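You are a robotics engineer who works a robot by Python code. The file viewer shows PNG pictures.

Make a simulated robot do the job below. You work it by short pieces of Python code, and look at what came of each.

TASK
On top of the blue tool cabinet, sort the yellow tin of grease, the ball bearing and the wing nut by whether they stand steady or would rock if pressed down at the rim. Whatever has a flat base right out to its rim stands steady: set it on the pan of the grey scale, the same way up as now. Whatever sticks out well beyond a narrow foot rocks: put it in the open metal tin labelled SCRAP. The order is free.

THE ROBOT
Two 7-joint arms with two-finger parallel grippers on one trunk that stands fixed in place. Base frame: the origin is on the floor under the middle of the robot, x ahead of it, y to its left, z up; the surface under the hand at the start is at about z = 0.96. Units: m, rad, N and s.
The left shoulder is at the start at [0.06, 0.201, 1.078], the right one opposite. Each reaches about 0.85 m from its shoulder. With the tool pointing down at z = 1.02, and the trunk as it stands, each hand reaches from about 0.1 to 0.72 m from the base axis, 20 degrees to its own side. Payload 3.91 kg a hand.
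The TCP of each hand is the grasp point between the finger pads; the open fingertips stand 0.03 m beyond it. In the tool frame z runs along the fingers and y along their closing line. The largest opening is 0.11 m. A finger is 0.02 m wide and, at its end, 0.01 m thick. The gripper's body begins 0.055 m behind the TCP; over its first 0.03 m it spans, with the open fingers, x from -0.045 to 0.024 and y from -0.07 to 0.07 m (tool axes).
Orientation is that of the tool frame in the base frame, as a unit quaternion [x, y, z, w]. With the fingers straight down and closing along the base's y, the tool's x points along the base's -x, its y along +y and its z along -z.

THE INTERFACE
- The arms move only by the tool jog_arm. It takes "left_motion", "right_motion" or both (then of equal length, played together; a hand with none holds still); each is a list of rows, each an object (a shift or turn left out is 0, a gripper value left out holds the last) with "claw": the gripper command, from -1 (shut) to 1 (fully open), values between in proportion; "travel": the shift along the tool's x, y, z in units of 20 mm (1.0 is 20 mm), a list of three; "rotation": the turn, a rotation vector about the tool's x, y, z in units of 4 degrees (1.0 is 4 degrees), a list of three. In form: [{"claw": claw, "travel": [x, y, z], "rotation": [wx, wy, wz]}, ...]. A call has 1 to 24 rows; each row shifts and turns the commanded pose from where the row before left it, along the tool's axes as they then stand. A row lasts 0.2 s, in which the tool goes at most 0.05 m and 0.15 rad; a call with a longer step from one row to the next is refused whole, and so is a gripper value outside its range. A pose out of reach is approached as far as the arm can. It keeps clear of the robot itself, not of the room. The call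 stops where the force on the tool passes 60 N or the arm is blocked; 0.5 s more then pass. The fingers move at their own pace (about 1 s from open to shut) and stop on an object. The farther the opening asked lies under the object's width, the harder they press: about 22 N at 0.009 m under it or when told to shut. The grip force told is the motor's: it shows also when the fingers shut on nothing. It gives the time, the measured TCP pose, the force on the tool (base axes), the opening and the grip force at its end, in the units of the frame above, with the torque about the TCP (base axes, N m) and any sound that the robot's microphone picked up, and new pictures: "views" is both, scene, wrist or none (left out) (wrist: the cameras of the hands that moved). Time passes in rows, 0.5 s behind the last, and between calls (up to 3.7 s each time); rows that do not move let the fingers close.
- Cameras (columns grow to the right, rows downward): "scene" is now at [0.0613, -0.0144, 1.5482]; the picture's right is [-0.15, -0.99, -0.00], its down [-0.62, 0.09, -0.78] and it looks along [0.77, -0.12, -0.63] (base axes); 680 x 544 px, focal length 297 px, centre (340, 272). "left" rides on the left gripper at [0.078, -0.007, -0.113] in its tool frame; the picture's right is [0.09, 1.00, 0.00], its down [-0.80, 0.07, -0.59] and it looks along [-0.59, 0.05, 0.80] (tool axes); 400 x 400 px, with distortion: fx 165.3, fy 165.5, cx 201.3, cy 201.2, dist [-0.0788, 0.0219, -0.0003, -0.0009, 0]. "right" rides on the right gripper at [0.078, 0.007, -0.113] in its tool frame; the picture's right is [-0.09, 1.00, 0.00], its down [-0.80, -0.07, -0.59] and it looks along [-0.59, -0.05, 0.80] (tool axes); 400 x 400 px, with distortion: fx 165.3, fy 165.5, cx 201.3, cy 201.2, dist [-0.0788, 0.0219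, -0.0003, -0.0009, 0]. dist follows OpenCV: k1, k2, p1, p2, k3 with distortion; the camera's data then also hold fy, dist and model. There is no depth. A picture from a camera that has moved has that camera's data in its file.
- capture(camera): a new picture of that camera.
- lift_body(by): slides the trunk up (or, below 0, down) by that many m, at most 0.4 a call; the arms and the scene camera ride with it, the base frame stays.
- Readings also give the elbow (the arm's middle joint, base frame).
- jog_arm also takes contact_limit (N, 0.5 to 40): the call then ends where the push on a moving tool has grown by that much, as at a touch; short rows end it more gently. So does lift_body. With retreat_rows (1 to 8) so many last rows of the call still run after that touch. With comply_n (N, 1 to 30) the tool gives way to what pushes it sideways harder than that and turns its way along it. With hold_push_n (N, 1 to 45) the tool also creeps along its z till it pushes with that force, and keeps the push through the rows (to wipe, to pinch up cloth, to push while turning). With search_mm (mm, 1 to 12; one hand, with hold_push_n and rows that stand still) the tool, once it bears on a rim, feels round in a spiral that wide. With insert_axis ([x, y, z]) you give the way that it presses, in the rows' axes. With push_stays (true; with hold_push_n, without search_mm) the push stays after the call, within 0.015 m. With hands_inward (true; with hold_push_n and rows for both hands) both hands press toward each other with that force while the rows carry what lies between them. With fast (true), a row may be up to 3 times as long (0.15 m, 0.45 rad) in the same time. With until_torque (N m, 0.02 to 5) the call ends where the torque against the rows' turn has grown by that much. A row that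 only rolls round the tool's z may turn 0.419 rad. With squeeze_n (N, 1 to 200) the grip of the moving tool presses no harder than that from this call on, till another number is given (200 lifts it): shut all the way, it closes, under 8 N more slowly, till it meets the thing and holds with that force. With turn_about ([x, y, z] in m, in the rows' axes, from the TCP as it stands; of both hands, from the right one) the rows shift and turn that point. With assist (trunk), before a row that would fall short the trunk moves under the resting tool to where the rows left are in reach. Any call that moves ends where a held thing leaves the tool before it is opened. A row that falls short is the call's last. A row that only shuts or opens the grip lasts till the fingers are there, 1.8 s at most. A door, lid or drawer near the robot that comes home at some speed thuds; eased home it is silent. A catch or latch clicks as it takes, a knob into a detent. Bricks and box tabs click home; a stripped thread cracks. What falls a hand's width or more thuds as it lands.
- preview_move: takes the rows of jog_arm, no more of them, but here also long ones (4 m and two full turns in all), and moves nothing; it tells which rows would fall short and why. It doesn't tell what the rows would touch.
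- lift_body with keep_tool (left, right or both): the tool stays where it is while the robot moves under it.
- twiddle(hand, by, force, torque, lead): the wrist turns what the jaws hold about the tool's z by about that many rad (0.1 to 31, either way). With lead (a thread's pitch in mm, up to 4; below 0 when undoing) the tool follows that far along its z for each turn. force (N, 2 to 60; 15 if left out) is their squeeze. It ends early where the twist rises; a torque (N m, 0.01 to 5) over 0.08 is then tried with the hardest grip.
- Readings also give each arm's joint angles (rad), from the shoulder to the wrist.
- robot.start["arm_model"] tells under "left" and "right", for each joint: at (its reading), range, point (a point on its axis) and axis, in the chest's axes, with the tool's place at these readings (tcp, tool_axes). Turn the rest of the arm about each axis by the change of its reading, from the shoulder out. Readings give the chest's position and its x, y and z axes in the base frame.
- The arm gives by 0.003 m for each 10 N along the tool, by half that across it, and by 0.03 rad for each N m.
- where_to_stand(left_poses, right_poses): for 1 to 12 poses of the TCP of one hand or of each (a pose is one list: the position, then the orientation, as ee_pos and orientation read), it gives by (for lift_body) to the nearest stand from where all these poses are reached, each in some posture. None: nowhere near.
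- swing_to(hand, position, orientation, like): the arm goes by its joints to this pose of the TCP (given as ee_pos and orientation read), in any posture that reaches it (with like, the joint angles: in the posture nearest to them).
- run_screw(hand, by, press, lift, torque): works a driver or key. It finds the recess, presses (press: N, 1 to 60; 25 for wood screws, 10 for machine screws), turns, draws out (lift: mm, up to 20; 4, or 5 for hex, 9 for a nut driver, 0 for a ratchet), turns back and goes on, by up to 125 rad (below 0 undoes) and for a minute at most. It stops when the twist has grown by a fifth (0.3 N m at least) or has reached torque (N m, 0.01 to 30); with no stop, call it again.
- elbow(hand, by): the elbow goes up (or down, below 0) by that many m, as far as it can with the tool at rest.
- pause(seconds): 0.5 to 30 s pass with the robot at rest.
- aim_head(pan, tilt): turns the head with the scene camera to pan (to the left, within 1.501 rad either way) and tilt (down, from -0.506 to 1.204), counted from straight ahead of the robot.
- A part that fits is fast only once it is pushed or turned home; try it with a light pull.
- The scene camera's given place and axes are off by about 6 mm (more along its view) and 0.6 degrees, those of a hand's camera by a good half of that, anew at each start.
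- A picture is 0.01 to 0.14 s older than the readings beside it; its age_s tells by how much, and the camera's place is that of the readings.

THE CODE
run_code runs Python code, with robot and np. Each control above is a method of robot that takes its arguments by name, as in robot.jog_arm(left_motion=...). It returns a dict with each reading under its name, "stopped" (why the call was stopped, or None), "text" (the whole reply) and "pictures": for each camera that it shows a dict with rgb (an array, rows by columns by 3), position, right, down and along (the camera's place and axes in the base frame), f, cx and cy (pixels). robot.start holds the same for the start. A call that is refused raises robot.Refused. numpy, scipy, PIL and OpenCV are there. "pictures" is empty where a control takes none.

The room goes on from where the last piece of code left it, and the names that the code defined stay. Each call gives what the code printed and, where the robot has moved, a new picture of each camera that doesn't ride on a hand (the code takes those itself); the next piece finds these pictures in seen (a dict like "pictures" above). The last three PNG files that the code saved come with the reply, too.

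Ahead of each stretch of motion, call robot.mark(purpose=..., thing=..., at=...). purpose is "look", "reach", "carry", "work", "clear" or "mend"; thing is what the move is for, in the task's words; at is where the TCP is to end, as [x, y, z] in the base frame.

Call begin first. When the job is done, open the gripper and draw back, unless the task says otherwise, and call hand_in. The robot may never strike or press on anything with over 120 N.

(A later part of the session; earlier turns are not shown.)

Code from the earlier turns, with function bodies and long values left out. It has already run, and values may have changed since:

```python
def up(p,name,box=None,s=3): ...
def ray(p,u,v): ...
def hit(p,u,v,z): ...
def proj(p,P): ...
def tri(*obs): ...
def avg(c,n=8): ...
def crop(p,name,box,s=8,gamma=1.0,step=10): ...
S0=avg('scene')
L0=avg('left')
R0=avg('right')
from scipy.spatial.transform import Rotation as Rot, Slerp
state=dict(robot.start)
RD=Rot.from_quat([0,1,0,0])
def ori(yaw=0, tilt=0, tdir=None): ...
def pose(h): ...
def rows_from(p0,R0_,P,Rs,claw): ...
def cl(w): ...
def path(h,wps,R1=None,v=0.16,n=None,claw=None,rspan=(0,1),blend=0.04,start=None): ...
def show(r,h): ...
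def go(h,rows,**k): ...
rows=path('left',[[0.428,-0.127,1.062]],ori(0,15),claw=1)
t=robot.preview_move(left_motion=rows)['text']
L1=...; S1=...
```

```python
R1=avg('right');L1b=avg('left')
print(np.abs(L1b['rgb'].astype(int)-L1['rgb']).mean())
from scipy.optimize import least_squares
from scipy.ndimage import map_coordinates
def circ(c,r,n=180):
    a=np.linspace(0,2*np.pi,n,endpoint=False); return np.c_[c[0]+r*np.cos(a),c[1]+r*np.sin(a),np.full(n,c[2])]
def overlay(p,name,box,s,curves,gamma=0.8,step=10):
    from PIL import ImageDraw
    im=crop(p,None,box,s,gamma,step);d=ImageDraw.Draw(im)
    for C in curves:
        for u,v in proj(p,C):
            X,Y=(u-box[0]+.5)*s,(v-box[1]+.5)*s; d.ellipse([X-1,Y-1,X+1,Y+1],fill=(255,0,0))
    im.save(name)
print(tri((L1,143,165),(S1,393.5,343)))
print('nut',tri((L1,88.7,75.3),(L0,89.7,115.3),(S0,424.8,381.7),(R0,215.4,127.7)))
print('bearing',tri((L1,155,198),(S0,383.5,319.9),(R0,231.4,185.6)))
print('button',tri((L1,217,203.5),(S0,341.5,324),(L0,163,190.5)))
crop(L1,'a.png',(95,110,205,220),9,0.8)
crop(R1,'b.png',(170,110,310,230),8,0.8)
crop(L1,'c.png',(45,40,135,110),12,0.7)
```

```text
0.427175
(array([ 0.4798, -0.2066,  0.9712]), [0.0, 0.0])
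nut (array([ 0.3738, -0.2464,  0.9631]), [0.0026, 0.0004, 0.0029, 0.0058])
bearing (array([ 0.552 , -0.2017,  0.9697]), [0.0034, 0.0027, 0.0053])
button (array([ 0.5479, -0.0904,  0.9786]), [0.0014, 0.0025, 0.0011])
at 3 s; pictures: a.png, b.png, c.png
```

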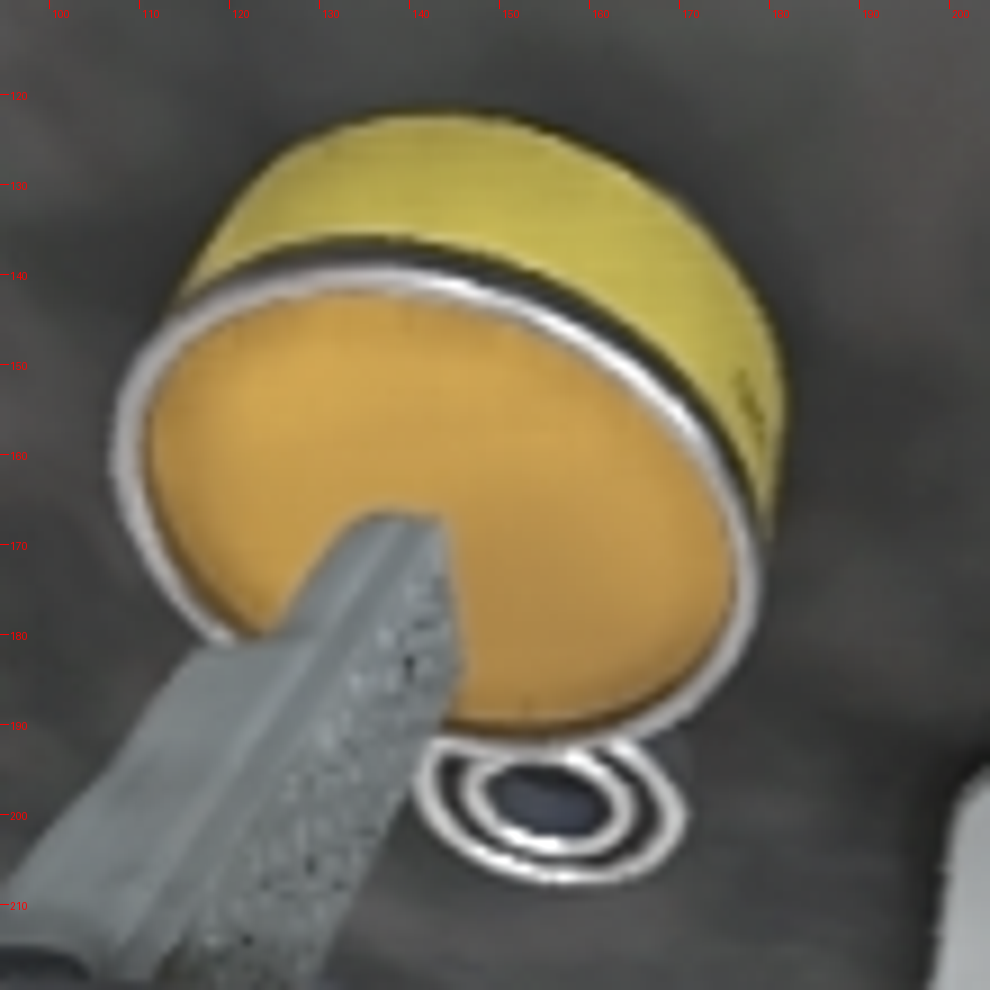

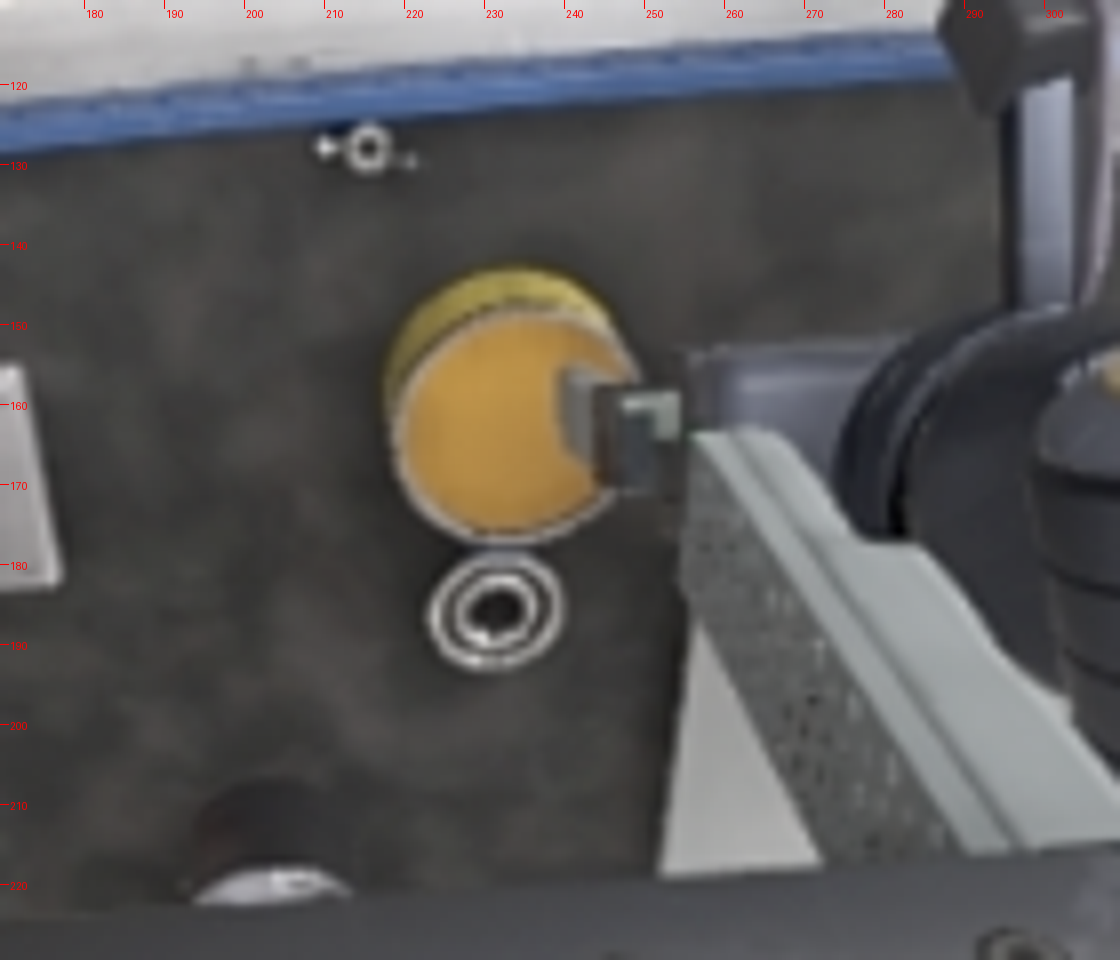

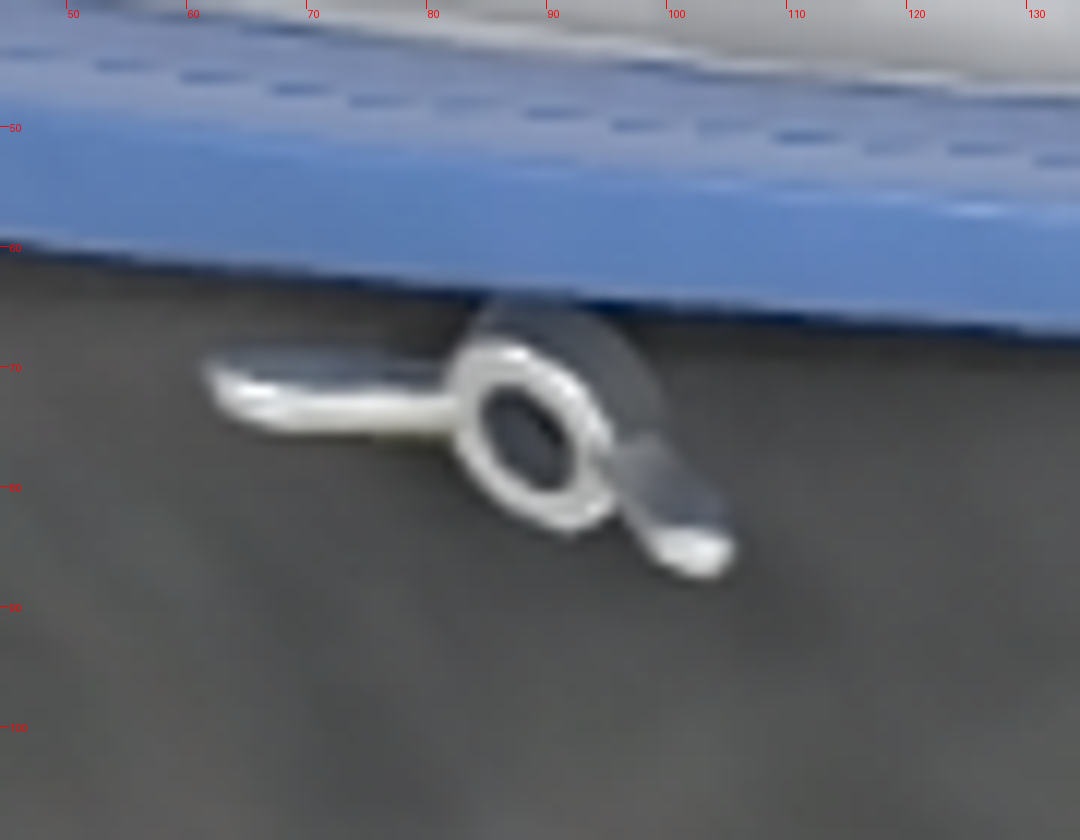

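```python
def c2p(pts,box,s): return [(box[0]+x/s-.5,box[1]+y/s-.5) for x,y in pts]
def fitc(p,pts,z):
    Q=np.array([hit(p,u,v,z)[:2] for u,v in pts])
    r=least_squares(lambda x:np.linalg.norm(Q-x[:2],axis=1)-x[2],[*Q.mean(0),0.03]); return r.x,np.abs(r.fun).max().round(4)
rim=c2p([(110,460),(135,362),(200,308),(280,275),(360,263),(450,270),(560,308),(660,370),(725,450),(757,530),(760,610),(720,688),(640,738),(530,756),(450,748),(215,645),(150,575)],(95,110),9)
base=c2p([(270,165),(330,130),(440,112),(540,125),(640,175),(720,240),(770,320)],(95,110),9)
for z in [0.99,0.995,1.0]: print('rim',z,fitc(L1,rim,z))
for z in [0.952,0.956,0.96]: print('base',z,fitc(L1,base,z))
rimR=c2p([(392,440),(410,378),(460,328),(530,307),(600,322),(636,370),(600,510),(550,537),(490,544),(440,527),(405,490)],(170,110),8)
for z in [0.99,0.995,1.0]: print('rimR',z,fitc(R1,rimR,z))
print('nut L0L1',tri((L1,88.7,76),(L0,89.7,115.3)))
print('button L0L1',tri((L1,217,203.5),(L0,163,190.5)))
for z in [0.965,0.97,0.975]: print(z,hit(L1,88,63.8,z),hit(L0,89.7,110.8,z),hit(S0,425,385.8,z))
p,R=pose('left')
tips=[p+R.apply([x,y,0.03]) for x in np.linspace(-.01,.01,5) for y in(-.055,.055,-.065,.065)]
c,_=fitc(L1,rim,0.996)
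overlay(L1,'a.png',(90,100,300,230),5,[np.array(tips),circ([c[0],c[1],0.996],c[2]),circ([c[0],c[1],0.956],c[2]-0.001)])
```

```text
rim 0.99 (array([ 0.473 , -0.1994,  0.0466]), np.float64(0.0012))
rim 0.995 (array([ 0.4684, -0.1974,  0.0452]), np.float64(0.0012))
rim 1.0 (array([ 0.4639, -0.1954,  0.0438]), np.float64(0.0011))
base 0.952 (array([ 0.4722, -0.1989,  0.0465]), np.float64(0.0003))
base 0.956 (array([ 0.4693, -0.1976,  0.0456]), np.float64(0.0003))
base 0.96 (array([ 0.4663, -0.1963,  0.0447]), np.float64(0.0003))
rimR 0.99 (array([ 0.4621, -0.2006,  0.0448]), np.float64(0.0011))
rimR 0.995 (array([ 0.4598, -0.2015,  0.0443]), np.float64(0.001))
rimR 1.0 (array([ 0.4576, -0.2024,  0.0437]), np.float64(0.001))
nut L0L1 (array([ 0.3684, -0.228 ,  0.993 ]), [0.0, 0.0])
button L0L1 (array([ 0.5475, -0.0897,  0.9775]), [0.0002, 0.0002])
0.965 [ 0.3664 -0.2409  0.965 ] [ 0.3648 -0.2427  0.965 ] [ 0.3669 -0.2425  0.965 ]
0.97 [ 0.3652 -0.238   0.97  ] [ 0.3639 -0.2396  0.97  ] [ 0.3643 -0.2405  0.97  ]
0.975 [ 0.3641 -0.2352  0.975 ] [ 0.3631 -0.2366  0.975 ] [ 0.3617 -0.2385  0.975 ]
at 3 s; pictures: a.png
```

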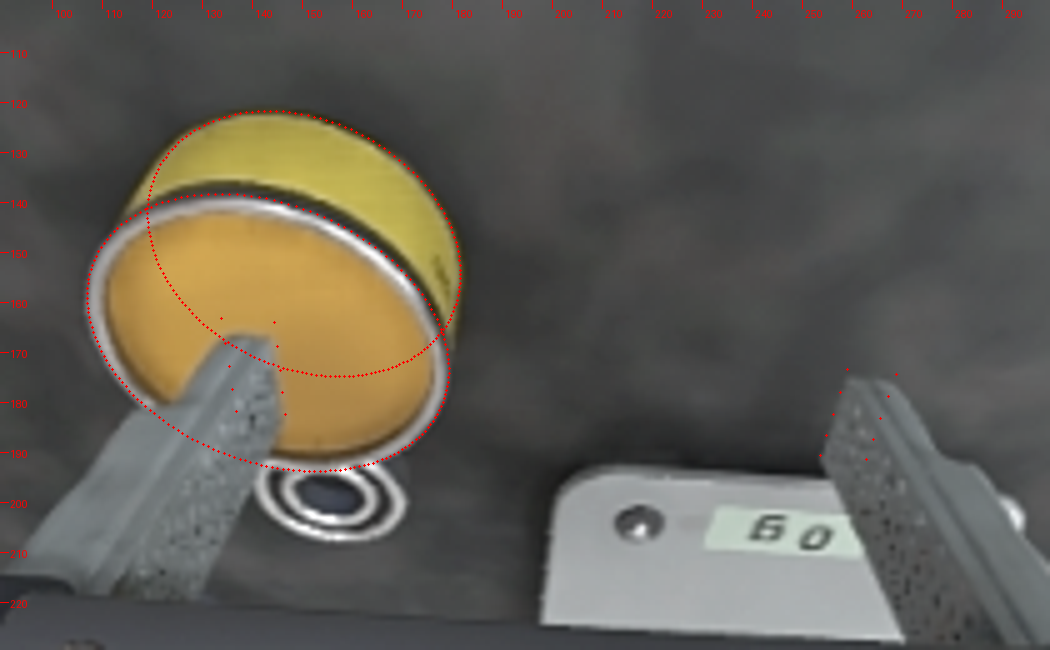

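```python
RG=ori(-10,15)
G=np.array([0.467,-0.197,0.984])-0.0135*RG.apply([0,0,1]); print(G)
pre=G-0.052*RG.apply([0,0,1]); print(pre)
rl=path('left',[pre],RG,n=6,claw=1)
rr=path('right',[[0.345,-0.33,1.31]],ori(0),n=4,claw=cl(0.056))+[{},{}]
t=robot.preview_move(left_motion=rl,right_motion=rr)['text'];print(t)
print(robot.preview_move(left_motion=path('left',[pre,G],RG))['text'])
if t.startswith('every'):
    robot.mark(purpose='reach',thing='yellow tin of grease',at=G.tolist())
    r=robot.jog_arm(left_motion=rl,right_motion=rr);state.update(r);show(r,'left');print(r['right_ee_pos'],r['right_opening'])
    L2=avg('left')
    overlay(L2,'a.png',(100,90,310,240),5,[circ([0.467,-0.197,0.996],0.045),circ([0.467,-0.197,0.957],0.044)])
```

```text
[ 0.4636 -0.1964  0.997 ]
[ 0.4503 -0.1941  1.0473]
every row is in reach
every row is in reach
t 4.9 stopped None
  left ee_pos [0.4482, -0.1926, 1.0451]
  left orientation [0.09, 0.987, -0.01, 0.132]
  left force [0.0, -1.0, 0.1]
  left ft_torque [0.0, -0.02, 0.02]
  left opening 0.1099
  left grasp_force 0.2
  left joint angles [-0.674, 0.986, 0.419, 1.208, -0.798, 1.216, 1.077]
  left elbow [0.2823, 0.1012, 1.3141]
  | left joints allow a turn about the tool's z of: [4.189, -2.793]
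  | right joints allow a turn about the tool's z of: [2.967, -2.967]
  | trunk travel left (down, up): [-0.522, 0.068]
  | chest position: [0.0017, -0.0015, 1.0772]
[0.3443, -0.3286, 1.31] 0.0559
at 5 s; pictures: scene, a.png
```

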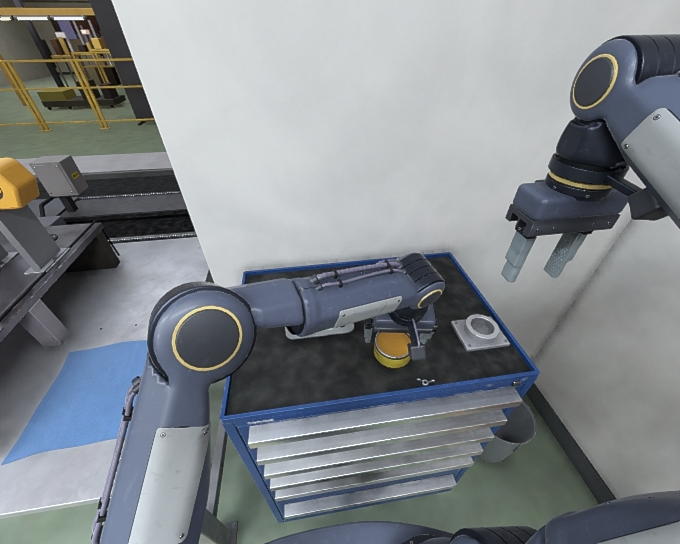

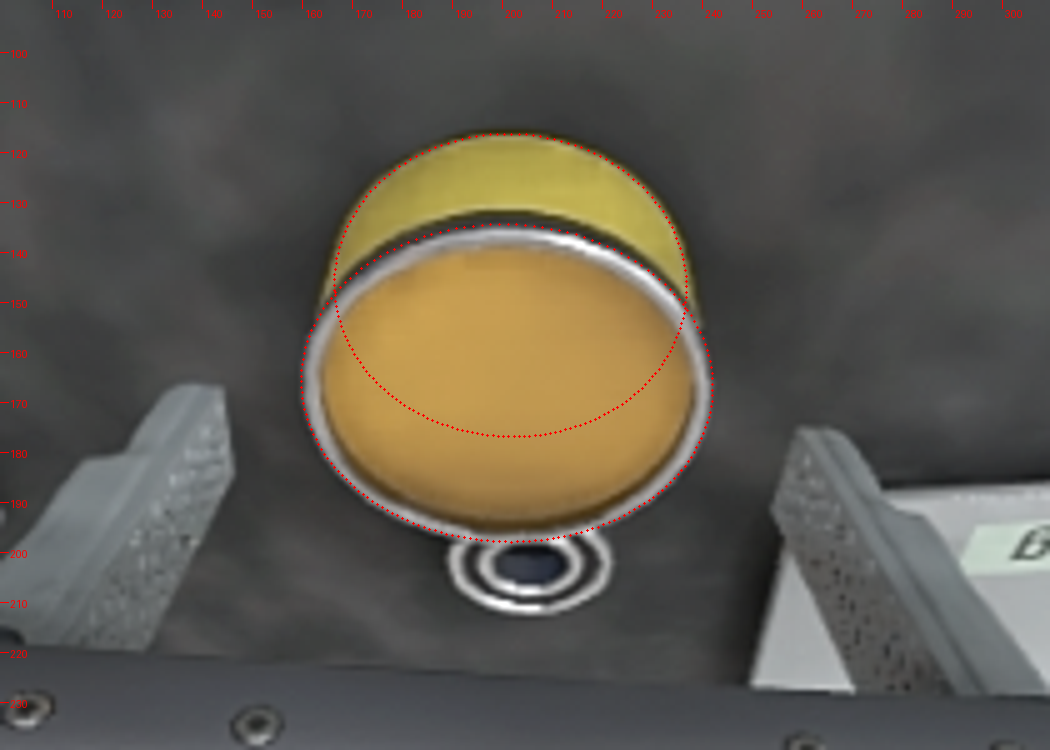

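```python
R2=avg('right')
print('bearing',tri((L2,205.2,202.3),(L1,155,198),(S0,383.5,319.9),(R0,231.4,185.6)))
robot.mark(purpose='reach',thing='yellow tin of grease',at=G.tolist())
go('left',path('left',[G+[0.001,0,0.001]],RG,n=5,claw=1)+[{'claw':-1}],squeeze_n=20)
L3=avg('left');crop(L3,'a.png',(40,20,360,260),3,0.8,20)
```

```text
bearing (array([ 0.5509, -0.2009,  0.9715]), [0.0022, 0.0027, 0.0024, 0.006])
t 7.5 stopped None
  left ee_pos [0.4659, -0.1993, 0.9992]
  left orientation [0.086, 0.988, -0.013, 0.128]
  left force [0.4, -0.1, -0.3]
  left ft_torque [-0.01, -0.04, 0.04]
  left opening 0.0857
  left grasp_force 22.4
  left joint angles [-0.656, 1.075, 0.382, 1.187, -0.819, 1.136, 1.08]
  left elbow [0.2937, 0.0892, 1.291]
  | left joints allow a turn about the tool's z of: [4.189, -2.793]
  | trunk travel left (down, up): [-0.522, 0.068]
  | chest position: [0.0017, -0.0016, 1.0772]
at 8 s; pictures: scene, a.png
```

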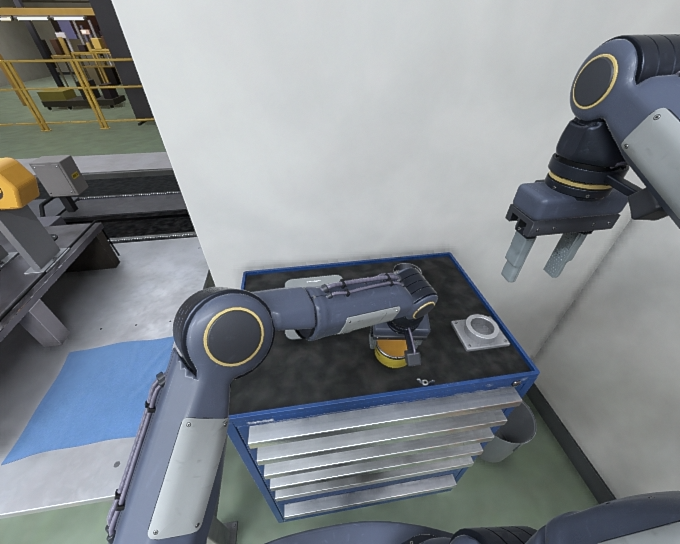

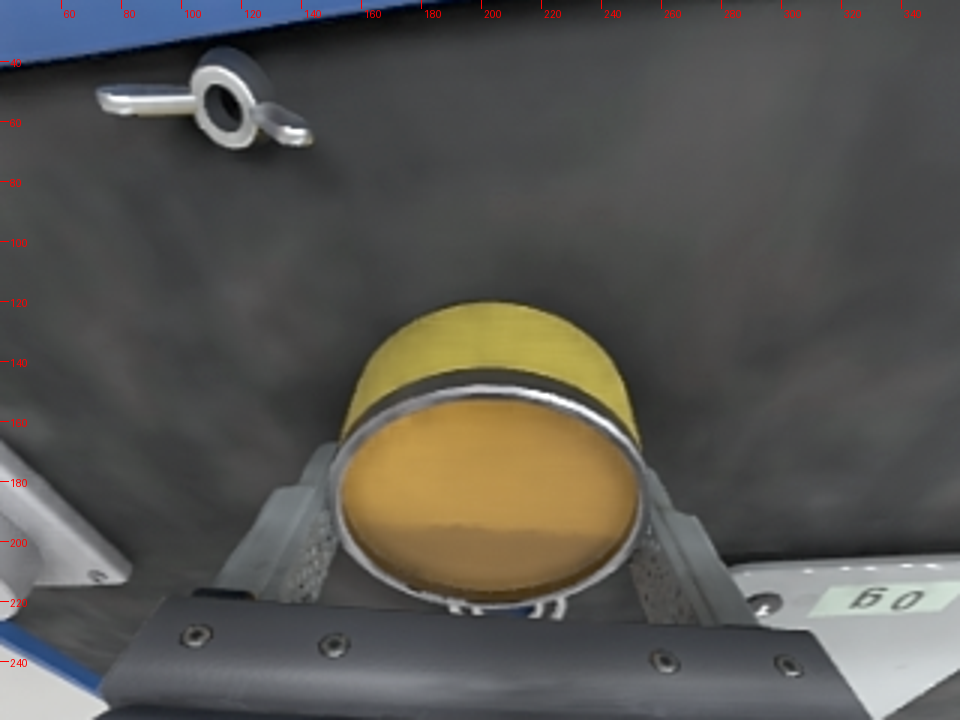

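```python
S3=avg('scene');R3=avg('right')
crop(S3,'a.png',(265,255,375,350),9,1.0)
crop(L3,'b.png',(55,10,165,90),10,0.7)
crop(L0,'c.png',(140,170,230,230),11,1.8)
```

```text
at 8 s; pictures: a.png, b.png, c.png
```

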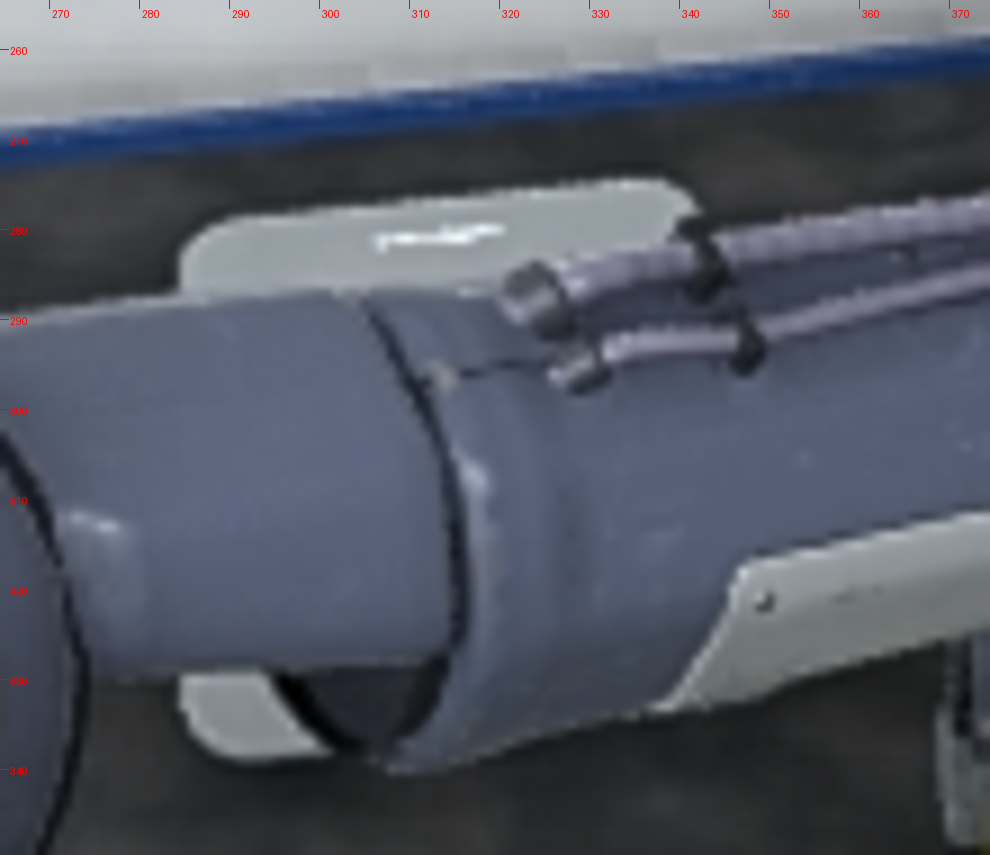

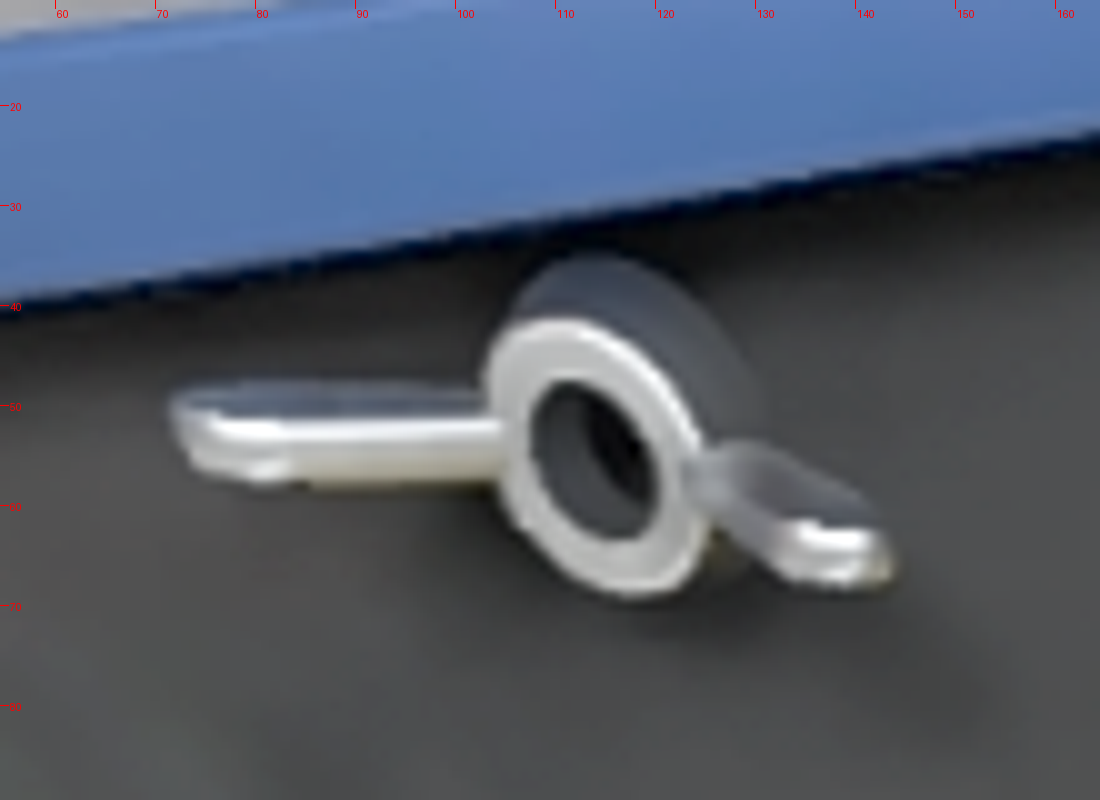

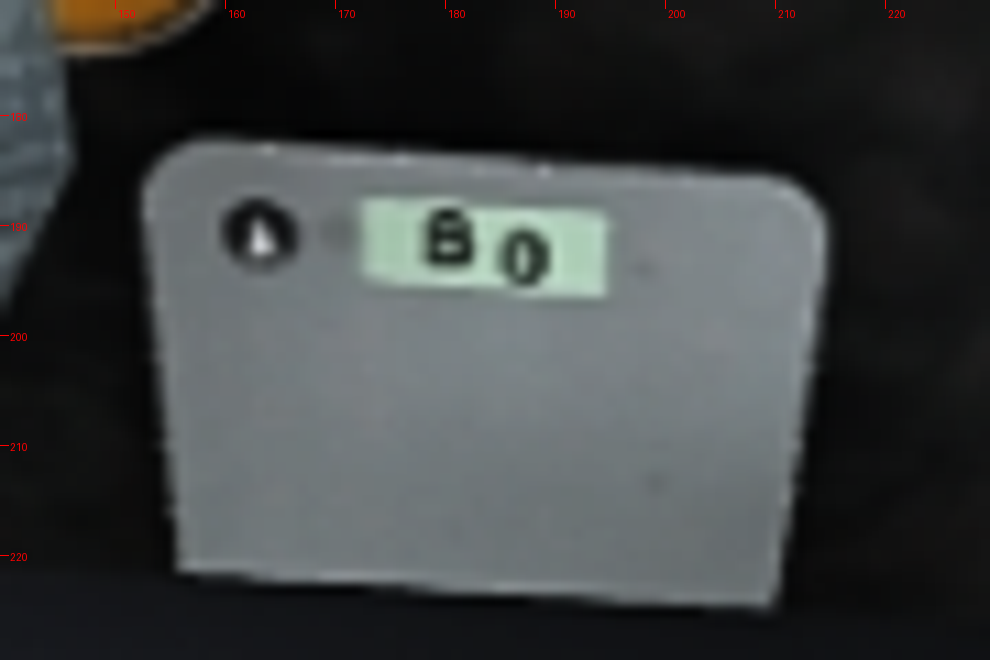

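```python
print('button',tri((L3,294.5,220),(L1,217,203.5),(L0,163,190.7)))
print('disp corner near-right',tri((L3,*c2p([(830,584)],(40,20),3)[0]),(L1,*c2p([(692,566)],(60,60),4)[0]),(L0,172.2,187.5),(S0,331.3,321.5)) )
print('disp corner',tri((L3,*c2p([(830,584)],(40,20),3)[0]),(L1,*c2p([(692,566)],(60,60),4)[0]),(L0,172.2,187.5),(S0,332.3,329.2)) )
print('scale',[hit(S3,u,v,0.978) for u,v in [(292,278.3),(334,274.3),(284.5,285),(342,279),(292,339)]])
print('display back',hit(L0,194.5,196.5,0.978),hit(L0,172.4,195,0.978),'sides',hit(L0,155.5,221,0.978),hit(L0,210,224,0.978))
print('nut',tri((L3,114,55.2),(L1,88.7,75.3),(L0,89.7,115.3),(R0,215.4,127.7)))
T=np.array([0.685,-0.012,0.978]); off=pose('left')[0]-np.array([0.467,-0.199,0.957]);print(off)
PL=T+off;print(PL)
p=pose('left')[0]
rows=path('left',[p+[0,0,0.065],PL+[0,0,0.045],PL+[0,0,0.012]],RG,v=0.11,blend=0.03)
print(len(rows),robot.preview_move(left_motion=rows)['text'])
```

```text
button (array([ 0.5478, -0.0894,  0.9767]), [0.0012, 0.0003, 0.001])
disp corner near-right (array([ 0.5426, -0.0648,  0.9781]), [0.0059, 0.004, 0.0059, 0.0155])
disp corner (array([ 0.5369, -0.0655,  0.9769]), [0.0017, 0.0012, 0.0007, 0.0022])
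scale [array([0.7479, 0.0256, 0.978 ]), array([ 0.7477, -0.1002,  0.978 ]), array([0.721 , 0.0478, 0.978 ]), array([ 0.7224, -0.1207,  0.978 ]), array([0.5225, 0.0312, 0.978 ])]
display back [ 0.5593 -0.004   0.978 ] [ 0.5597 -0.0646  0.978 ] sides [ 0.6623 -0.1187  0.978 ] [0.6595 0.051  0.978 ]
nut (array([ 0.3738, -0.2478,  0.9599]), [0.0008, 0.0033, 0.0011, 0.0048])
[-0.0011 -0.0003  0.0422]
[ 0.6839 -0.0123  1.0202]
18 every row is in reach
at 8 s; pictures: scene
```

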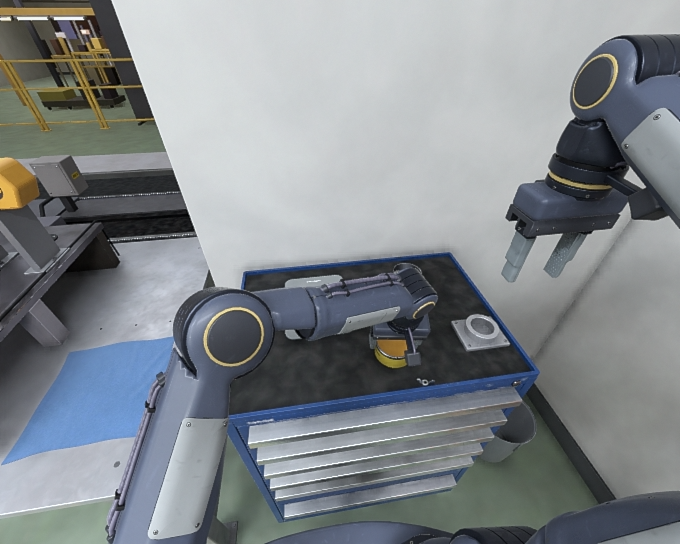

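```python
T=np.array([0.683,-0.013,0.978]);PL=T+off
robot.mark(purpose='carry',thing='yellow tin of grease',at=PL.tolist())
go('left',path('left',[p+[0,0,0.065],PL+[0,0,0.045],PL+[0,0,0.012]],RG,v=0.11,blend=0.03))
L4=avg('left');S4=avg('scene')
q=pose('left')[0]-off
overlay(L4,'a.png',(40,20,360,260),3,[circ(q,0.044),circ(q+[0,0,0.039],0.045)],step=20)
crop(S4,'b.png',(220,230,460,420),5,0.8,20)
```

```text
t 11.5 stopped None
  left ee_pos [0.6794, -0.0124, 1.0321]
  left orientation [0.087, 0.988, -0.012, 0.13]
  left force [-0.5, 0.0, -3.3]
  left ft_torque [0.02, 0.0, -0.02]
  left opening 0.0857
  left grasp_force 21.5
  left joint angles [-0.288, 1.171, 0.408, 0.63, -0.784, 1.321, 0.396]
  left elbow [0.3579, 0.1623, 1.2346]
  | left joints allow a turn about the tool's z of: [3.491, -2.793]
  | trunk travel left (down, up): [-0.522, 0.068]
  | chest position: [0.0031, -0.0014, 1.0793]
at 12 s; pictures: scene, a.png, b.png
```

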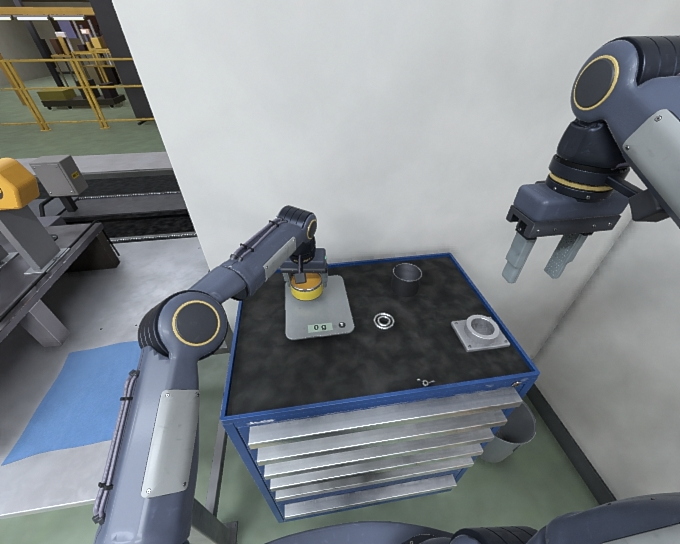

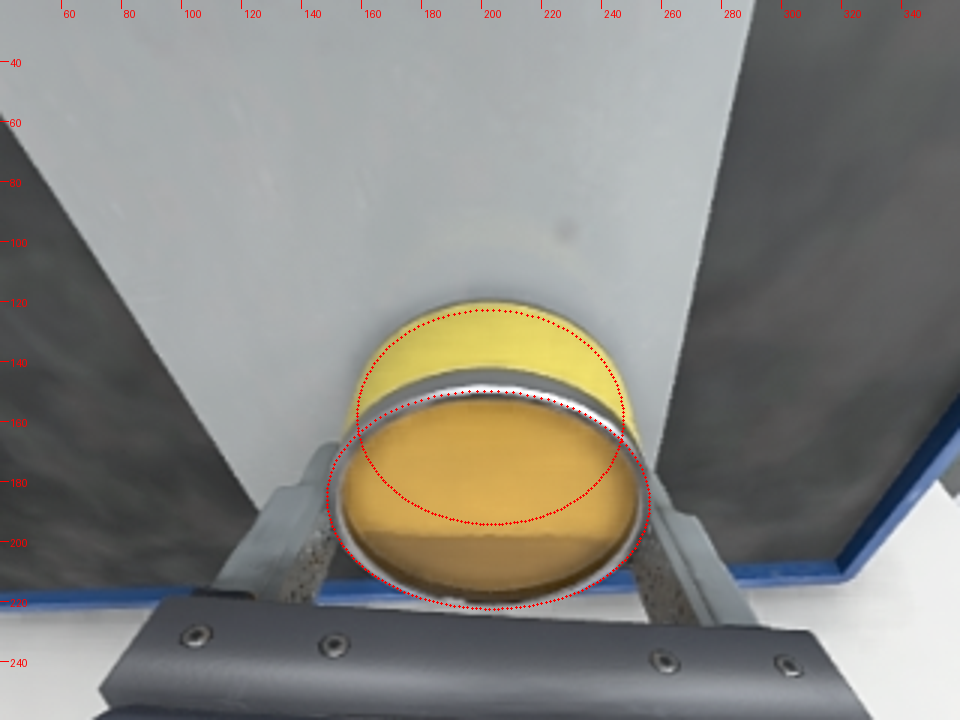

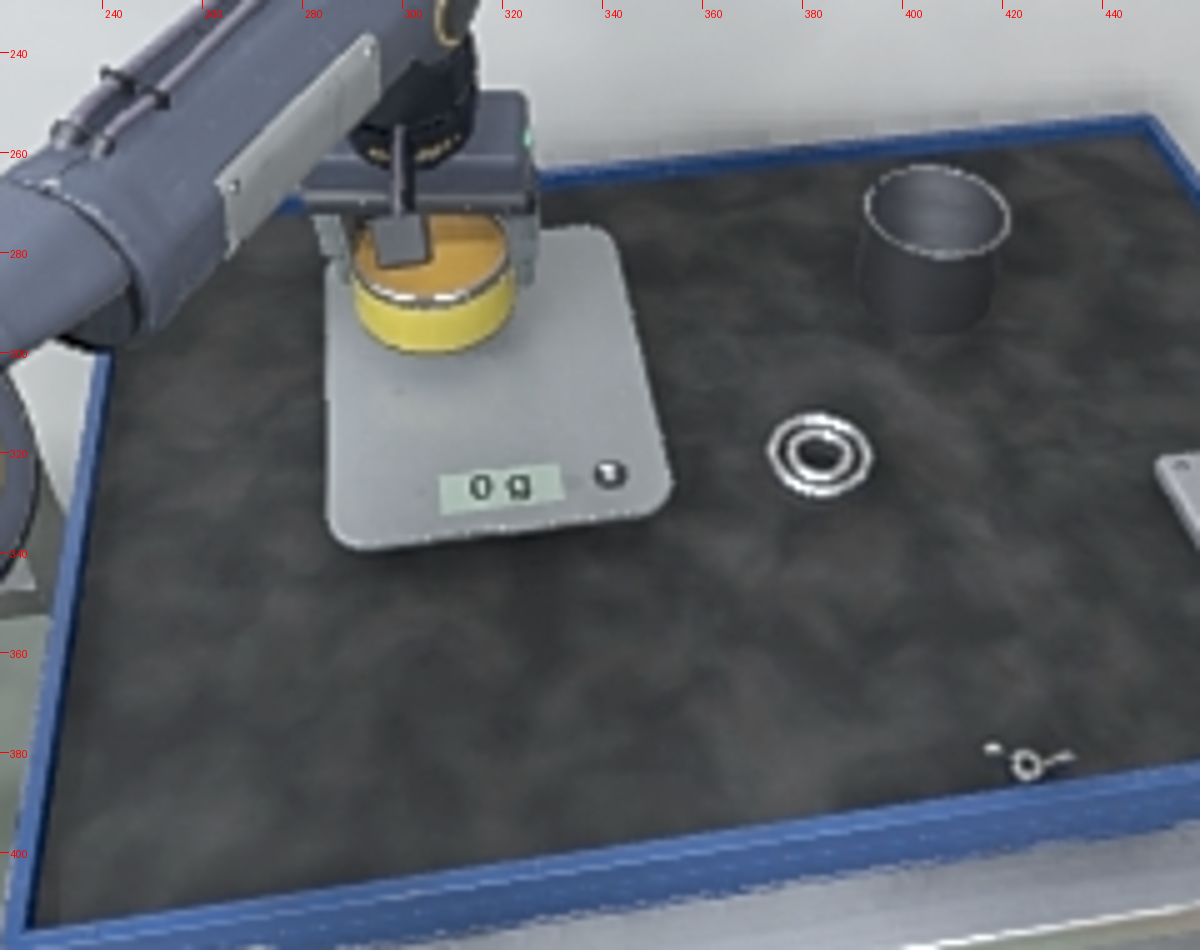

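```python
def lin(h,d,n,claw=None):
    R=pose(h)[1]; r={'travel':(R.inv().apply(np.array(d,float))/n/0.02).tolist()}
    if claw is not None: r['claw']=claw
    return [dict(r) for i in range(n)]
go('left',lin('left',[0.001,0,-0.018],8),contact_limit=3.0)
L5=avg('left');S5=avg('scene')
crop(L5,'a.png',(0,0,400,260),3,0.7,20)
crop(S5,'b.png',(260,240,380,350),8,0.8,20)
```

```text
t 13.8 stopped stopped in row 8 (left hand): the force on the tool changed by as much as was asked; the commanded pose now lies on the row's line, as far along as the tool got
  left ee_pos [0.6818, -0.0116, 1.0181]
  left orientation [0.087, 0.988, -0.011, 0.13]
  left force [0.5, 0.4, -2.3]
  left ft_torque [0.01, 0.05, 0.03]
  left opening 0.0857
  left grasp_force 21.6
  left joint angles [-0.278, 1.189, 0.401, 0.637, -0.782, 1.297, 0.396]
  left elbow [0.3625, 0.1628, 1.2277]
  | left joints allow a turn about the tool's z of: [3.491, -2.793]
  | trunk travel left (down, up): [-0.523, 0.067]
  | chest position: [0.003, -0.0014, 1.0793]
  | stopped in row 8 (left hand): the force on the tool changed by as much as was asked; the commanded pose now lies on the row's line, as far along as the tool got
at 14 s; pictures: scene, a.png, b.png
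```

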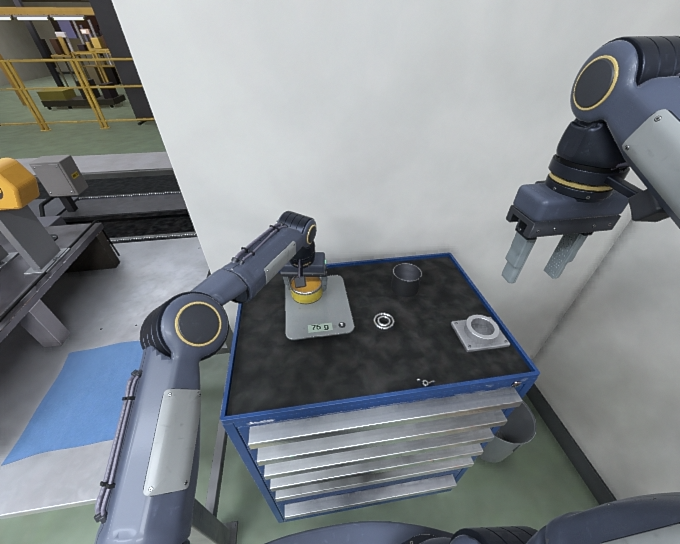

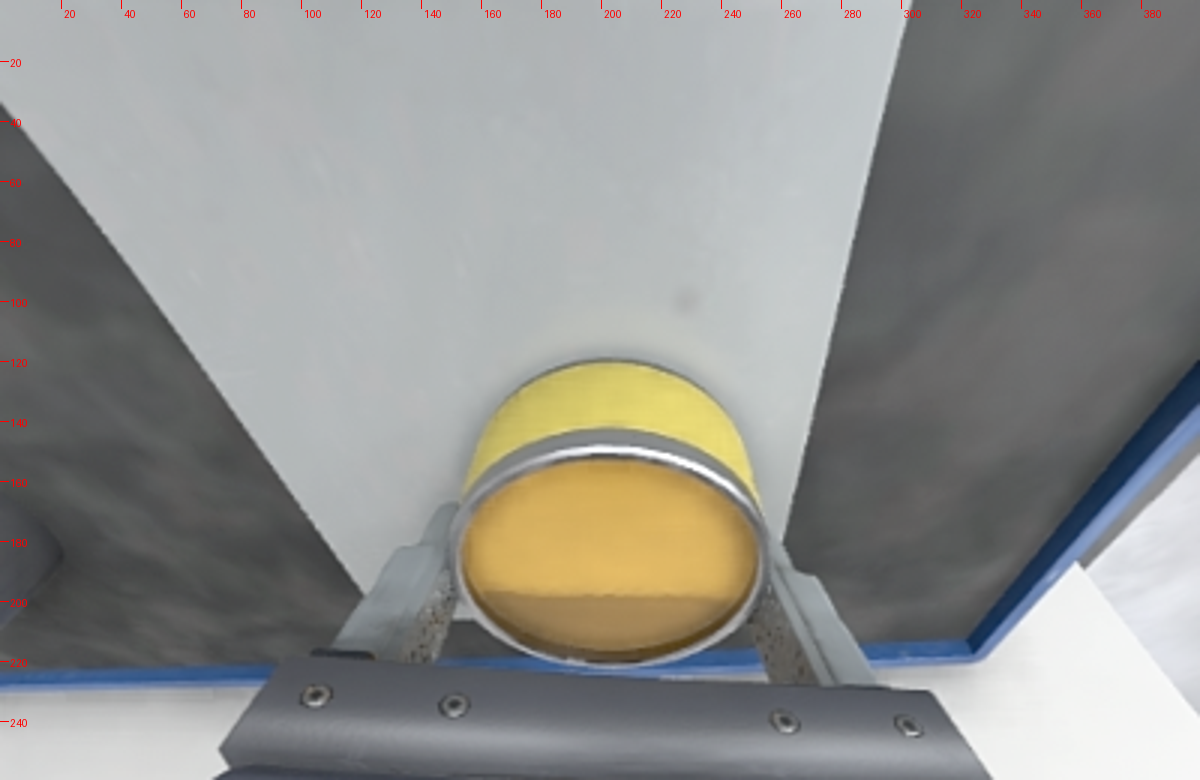

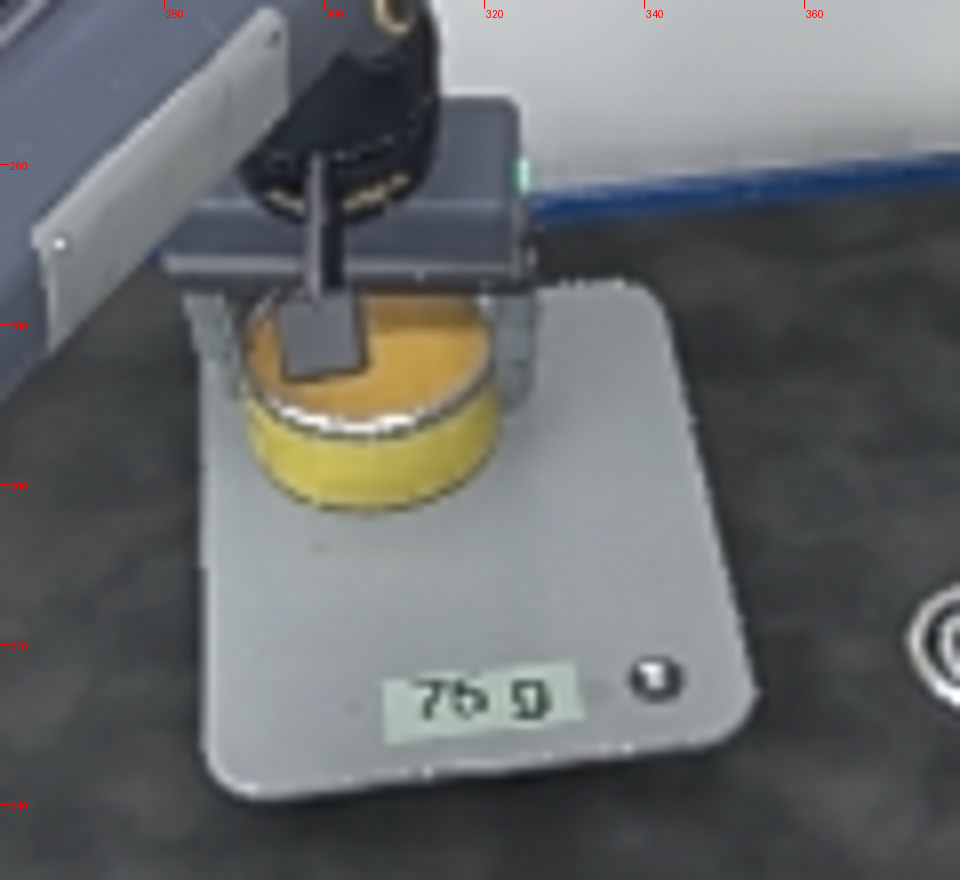

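```python
RB=ori(-10,10)
B=np.array([0.551,-0.200,0.968])-0.0245*RB.apply([0,0,1]);preB=B-0.04*RB.apply([0,0,1]);print(B,preB)
p,R=pose('left')
upp=p-0.05*R.apply([0,0,1])
print(robot.preview_move(left_motion=path('left',[upp,preB+[0,0,0.03],preB,B],RB))['text'])
print(robot.preview_move(left_motion=path('left',[upp,[0.606,-0.075,1.05],[0.606,-0.075,1.011]],ori(5,10)))['text'])
robot.mark(purpose='clear',thing='yellow tin of grease',at=upp.tolist())
go('left',[{'claw':1.0}]+path('left',[upp],n=4,claw=1))
rows=path('left',[preB+[0,0,0.035],preB],RB,v=0.13,claw=cl(0.075),blend=0.03)
t=robot.preview_move(left_motion=rows)['text'];print(t)
if t.startswith('every') and state['stopped'] is None:
    robot.mark(purpose='reach',thing='ball bearing',at=B.tolist())
    go('left',rows)
L6=avg('left');S6=avg('scene')
overlay(L6,'a.png',(120,90,290,240),6,[circ([0.551,-0.200,0.972],0.026),circ([0.551,-0.200,0.957],0.026)],gamma=0.6)
crop(L6,'b.png',(0,0,400,260),3,0.7,20)
```

```text
[ 0.5468 -0.1993  0.9921] [ 0.54   -0.1981  1.0315]
every row is in reach
every row is in reach
t 15.7 stopped None
  left ee_pos [0.6682, -0.0095, 1.0652]
  left orientation [0.087, 0.988, -0.011, 0.13]
  left force [0.0, -0.3, -0.3]
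  left ft_torque [0.02, 0.02, -0.02]
  left opening 0.1097
  left grasp_force 0.1
  left joint angles [-0.307, 1.115, 0.403, 0.635, -0.761, 1.375, 0.391]
  left elbow [0.3478, 0.1661, 1.2494]
  | left joints allow a turn about the tool's z of: [3.491, -2.793]
  | trunk travel left (down, up): [-0.523, 0.067]
  | chest position: [0.0028, -0.0014, 1.0793]
every row is in reach
t 18.3 stopped None
  left ee_pos [0.5393, -0.1974, 1.0282]
  left orientation [0.084, 0.993, -0.009, 0.087]
  left force [0.2, -0.9, 0.6]
  left ft_torque [-0.01, -0.01, -0.03]
  left opening 0.0748
  left grasp_force 0.0
  left joint angles [-0.628, 1.243, 0.405, 0.705, -0.74, 1.396, 0.784]
  left elbow [0.3176, 0.0594, 1.2462]
  | left joints allow a turn about the tool's z of: [3.84, -2.269]
  | trunk travel left (down, up): [-0.523, 0.067]
  | chest position: [0.0017, -0.0015, 1.0773]
at 18 s; pictures: scene, a.png, b.png
```

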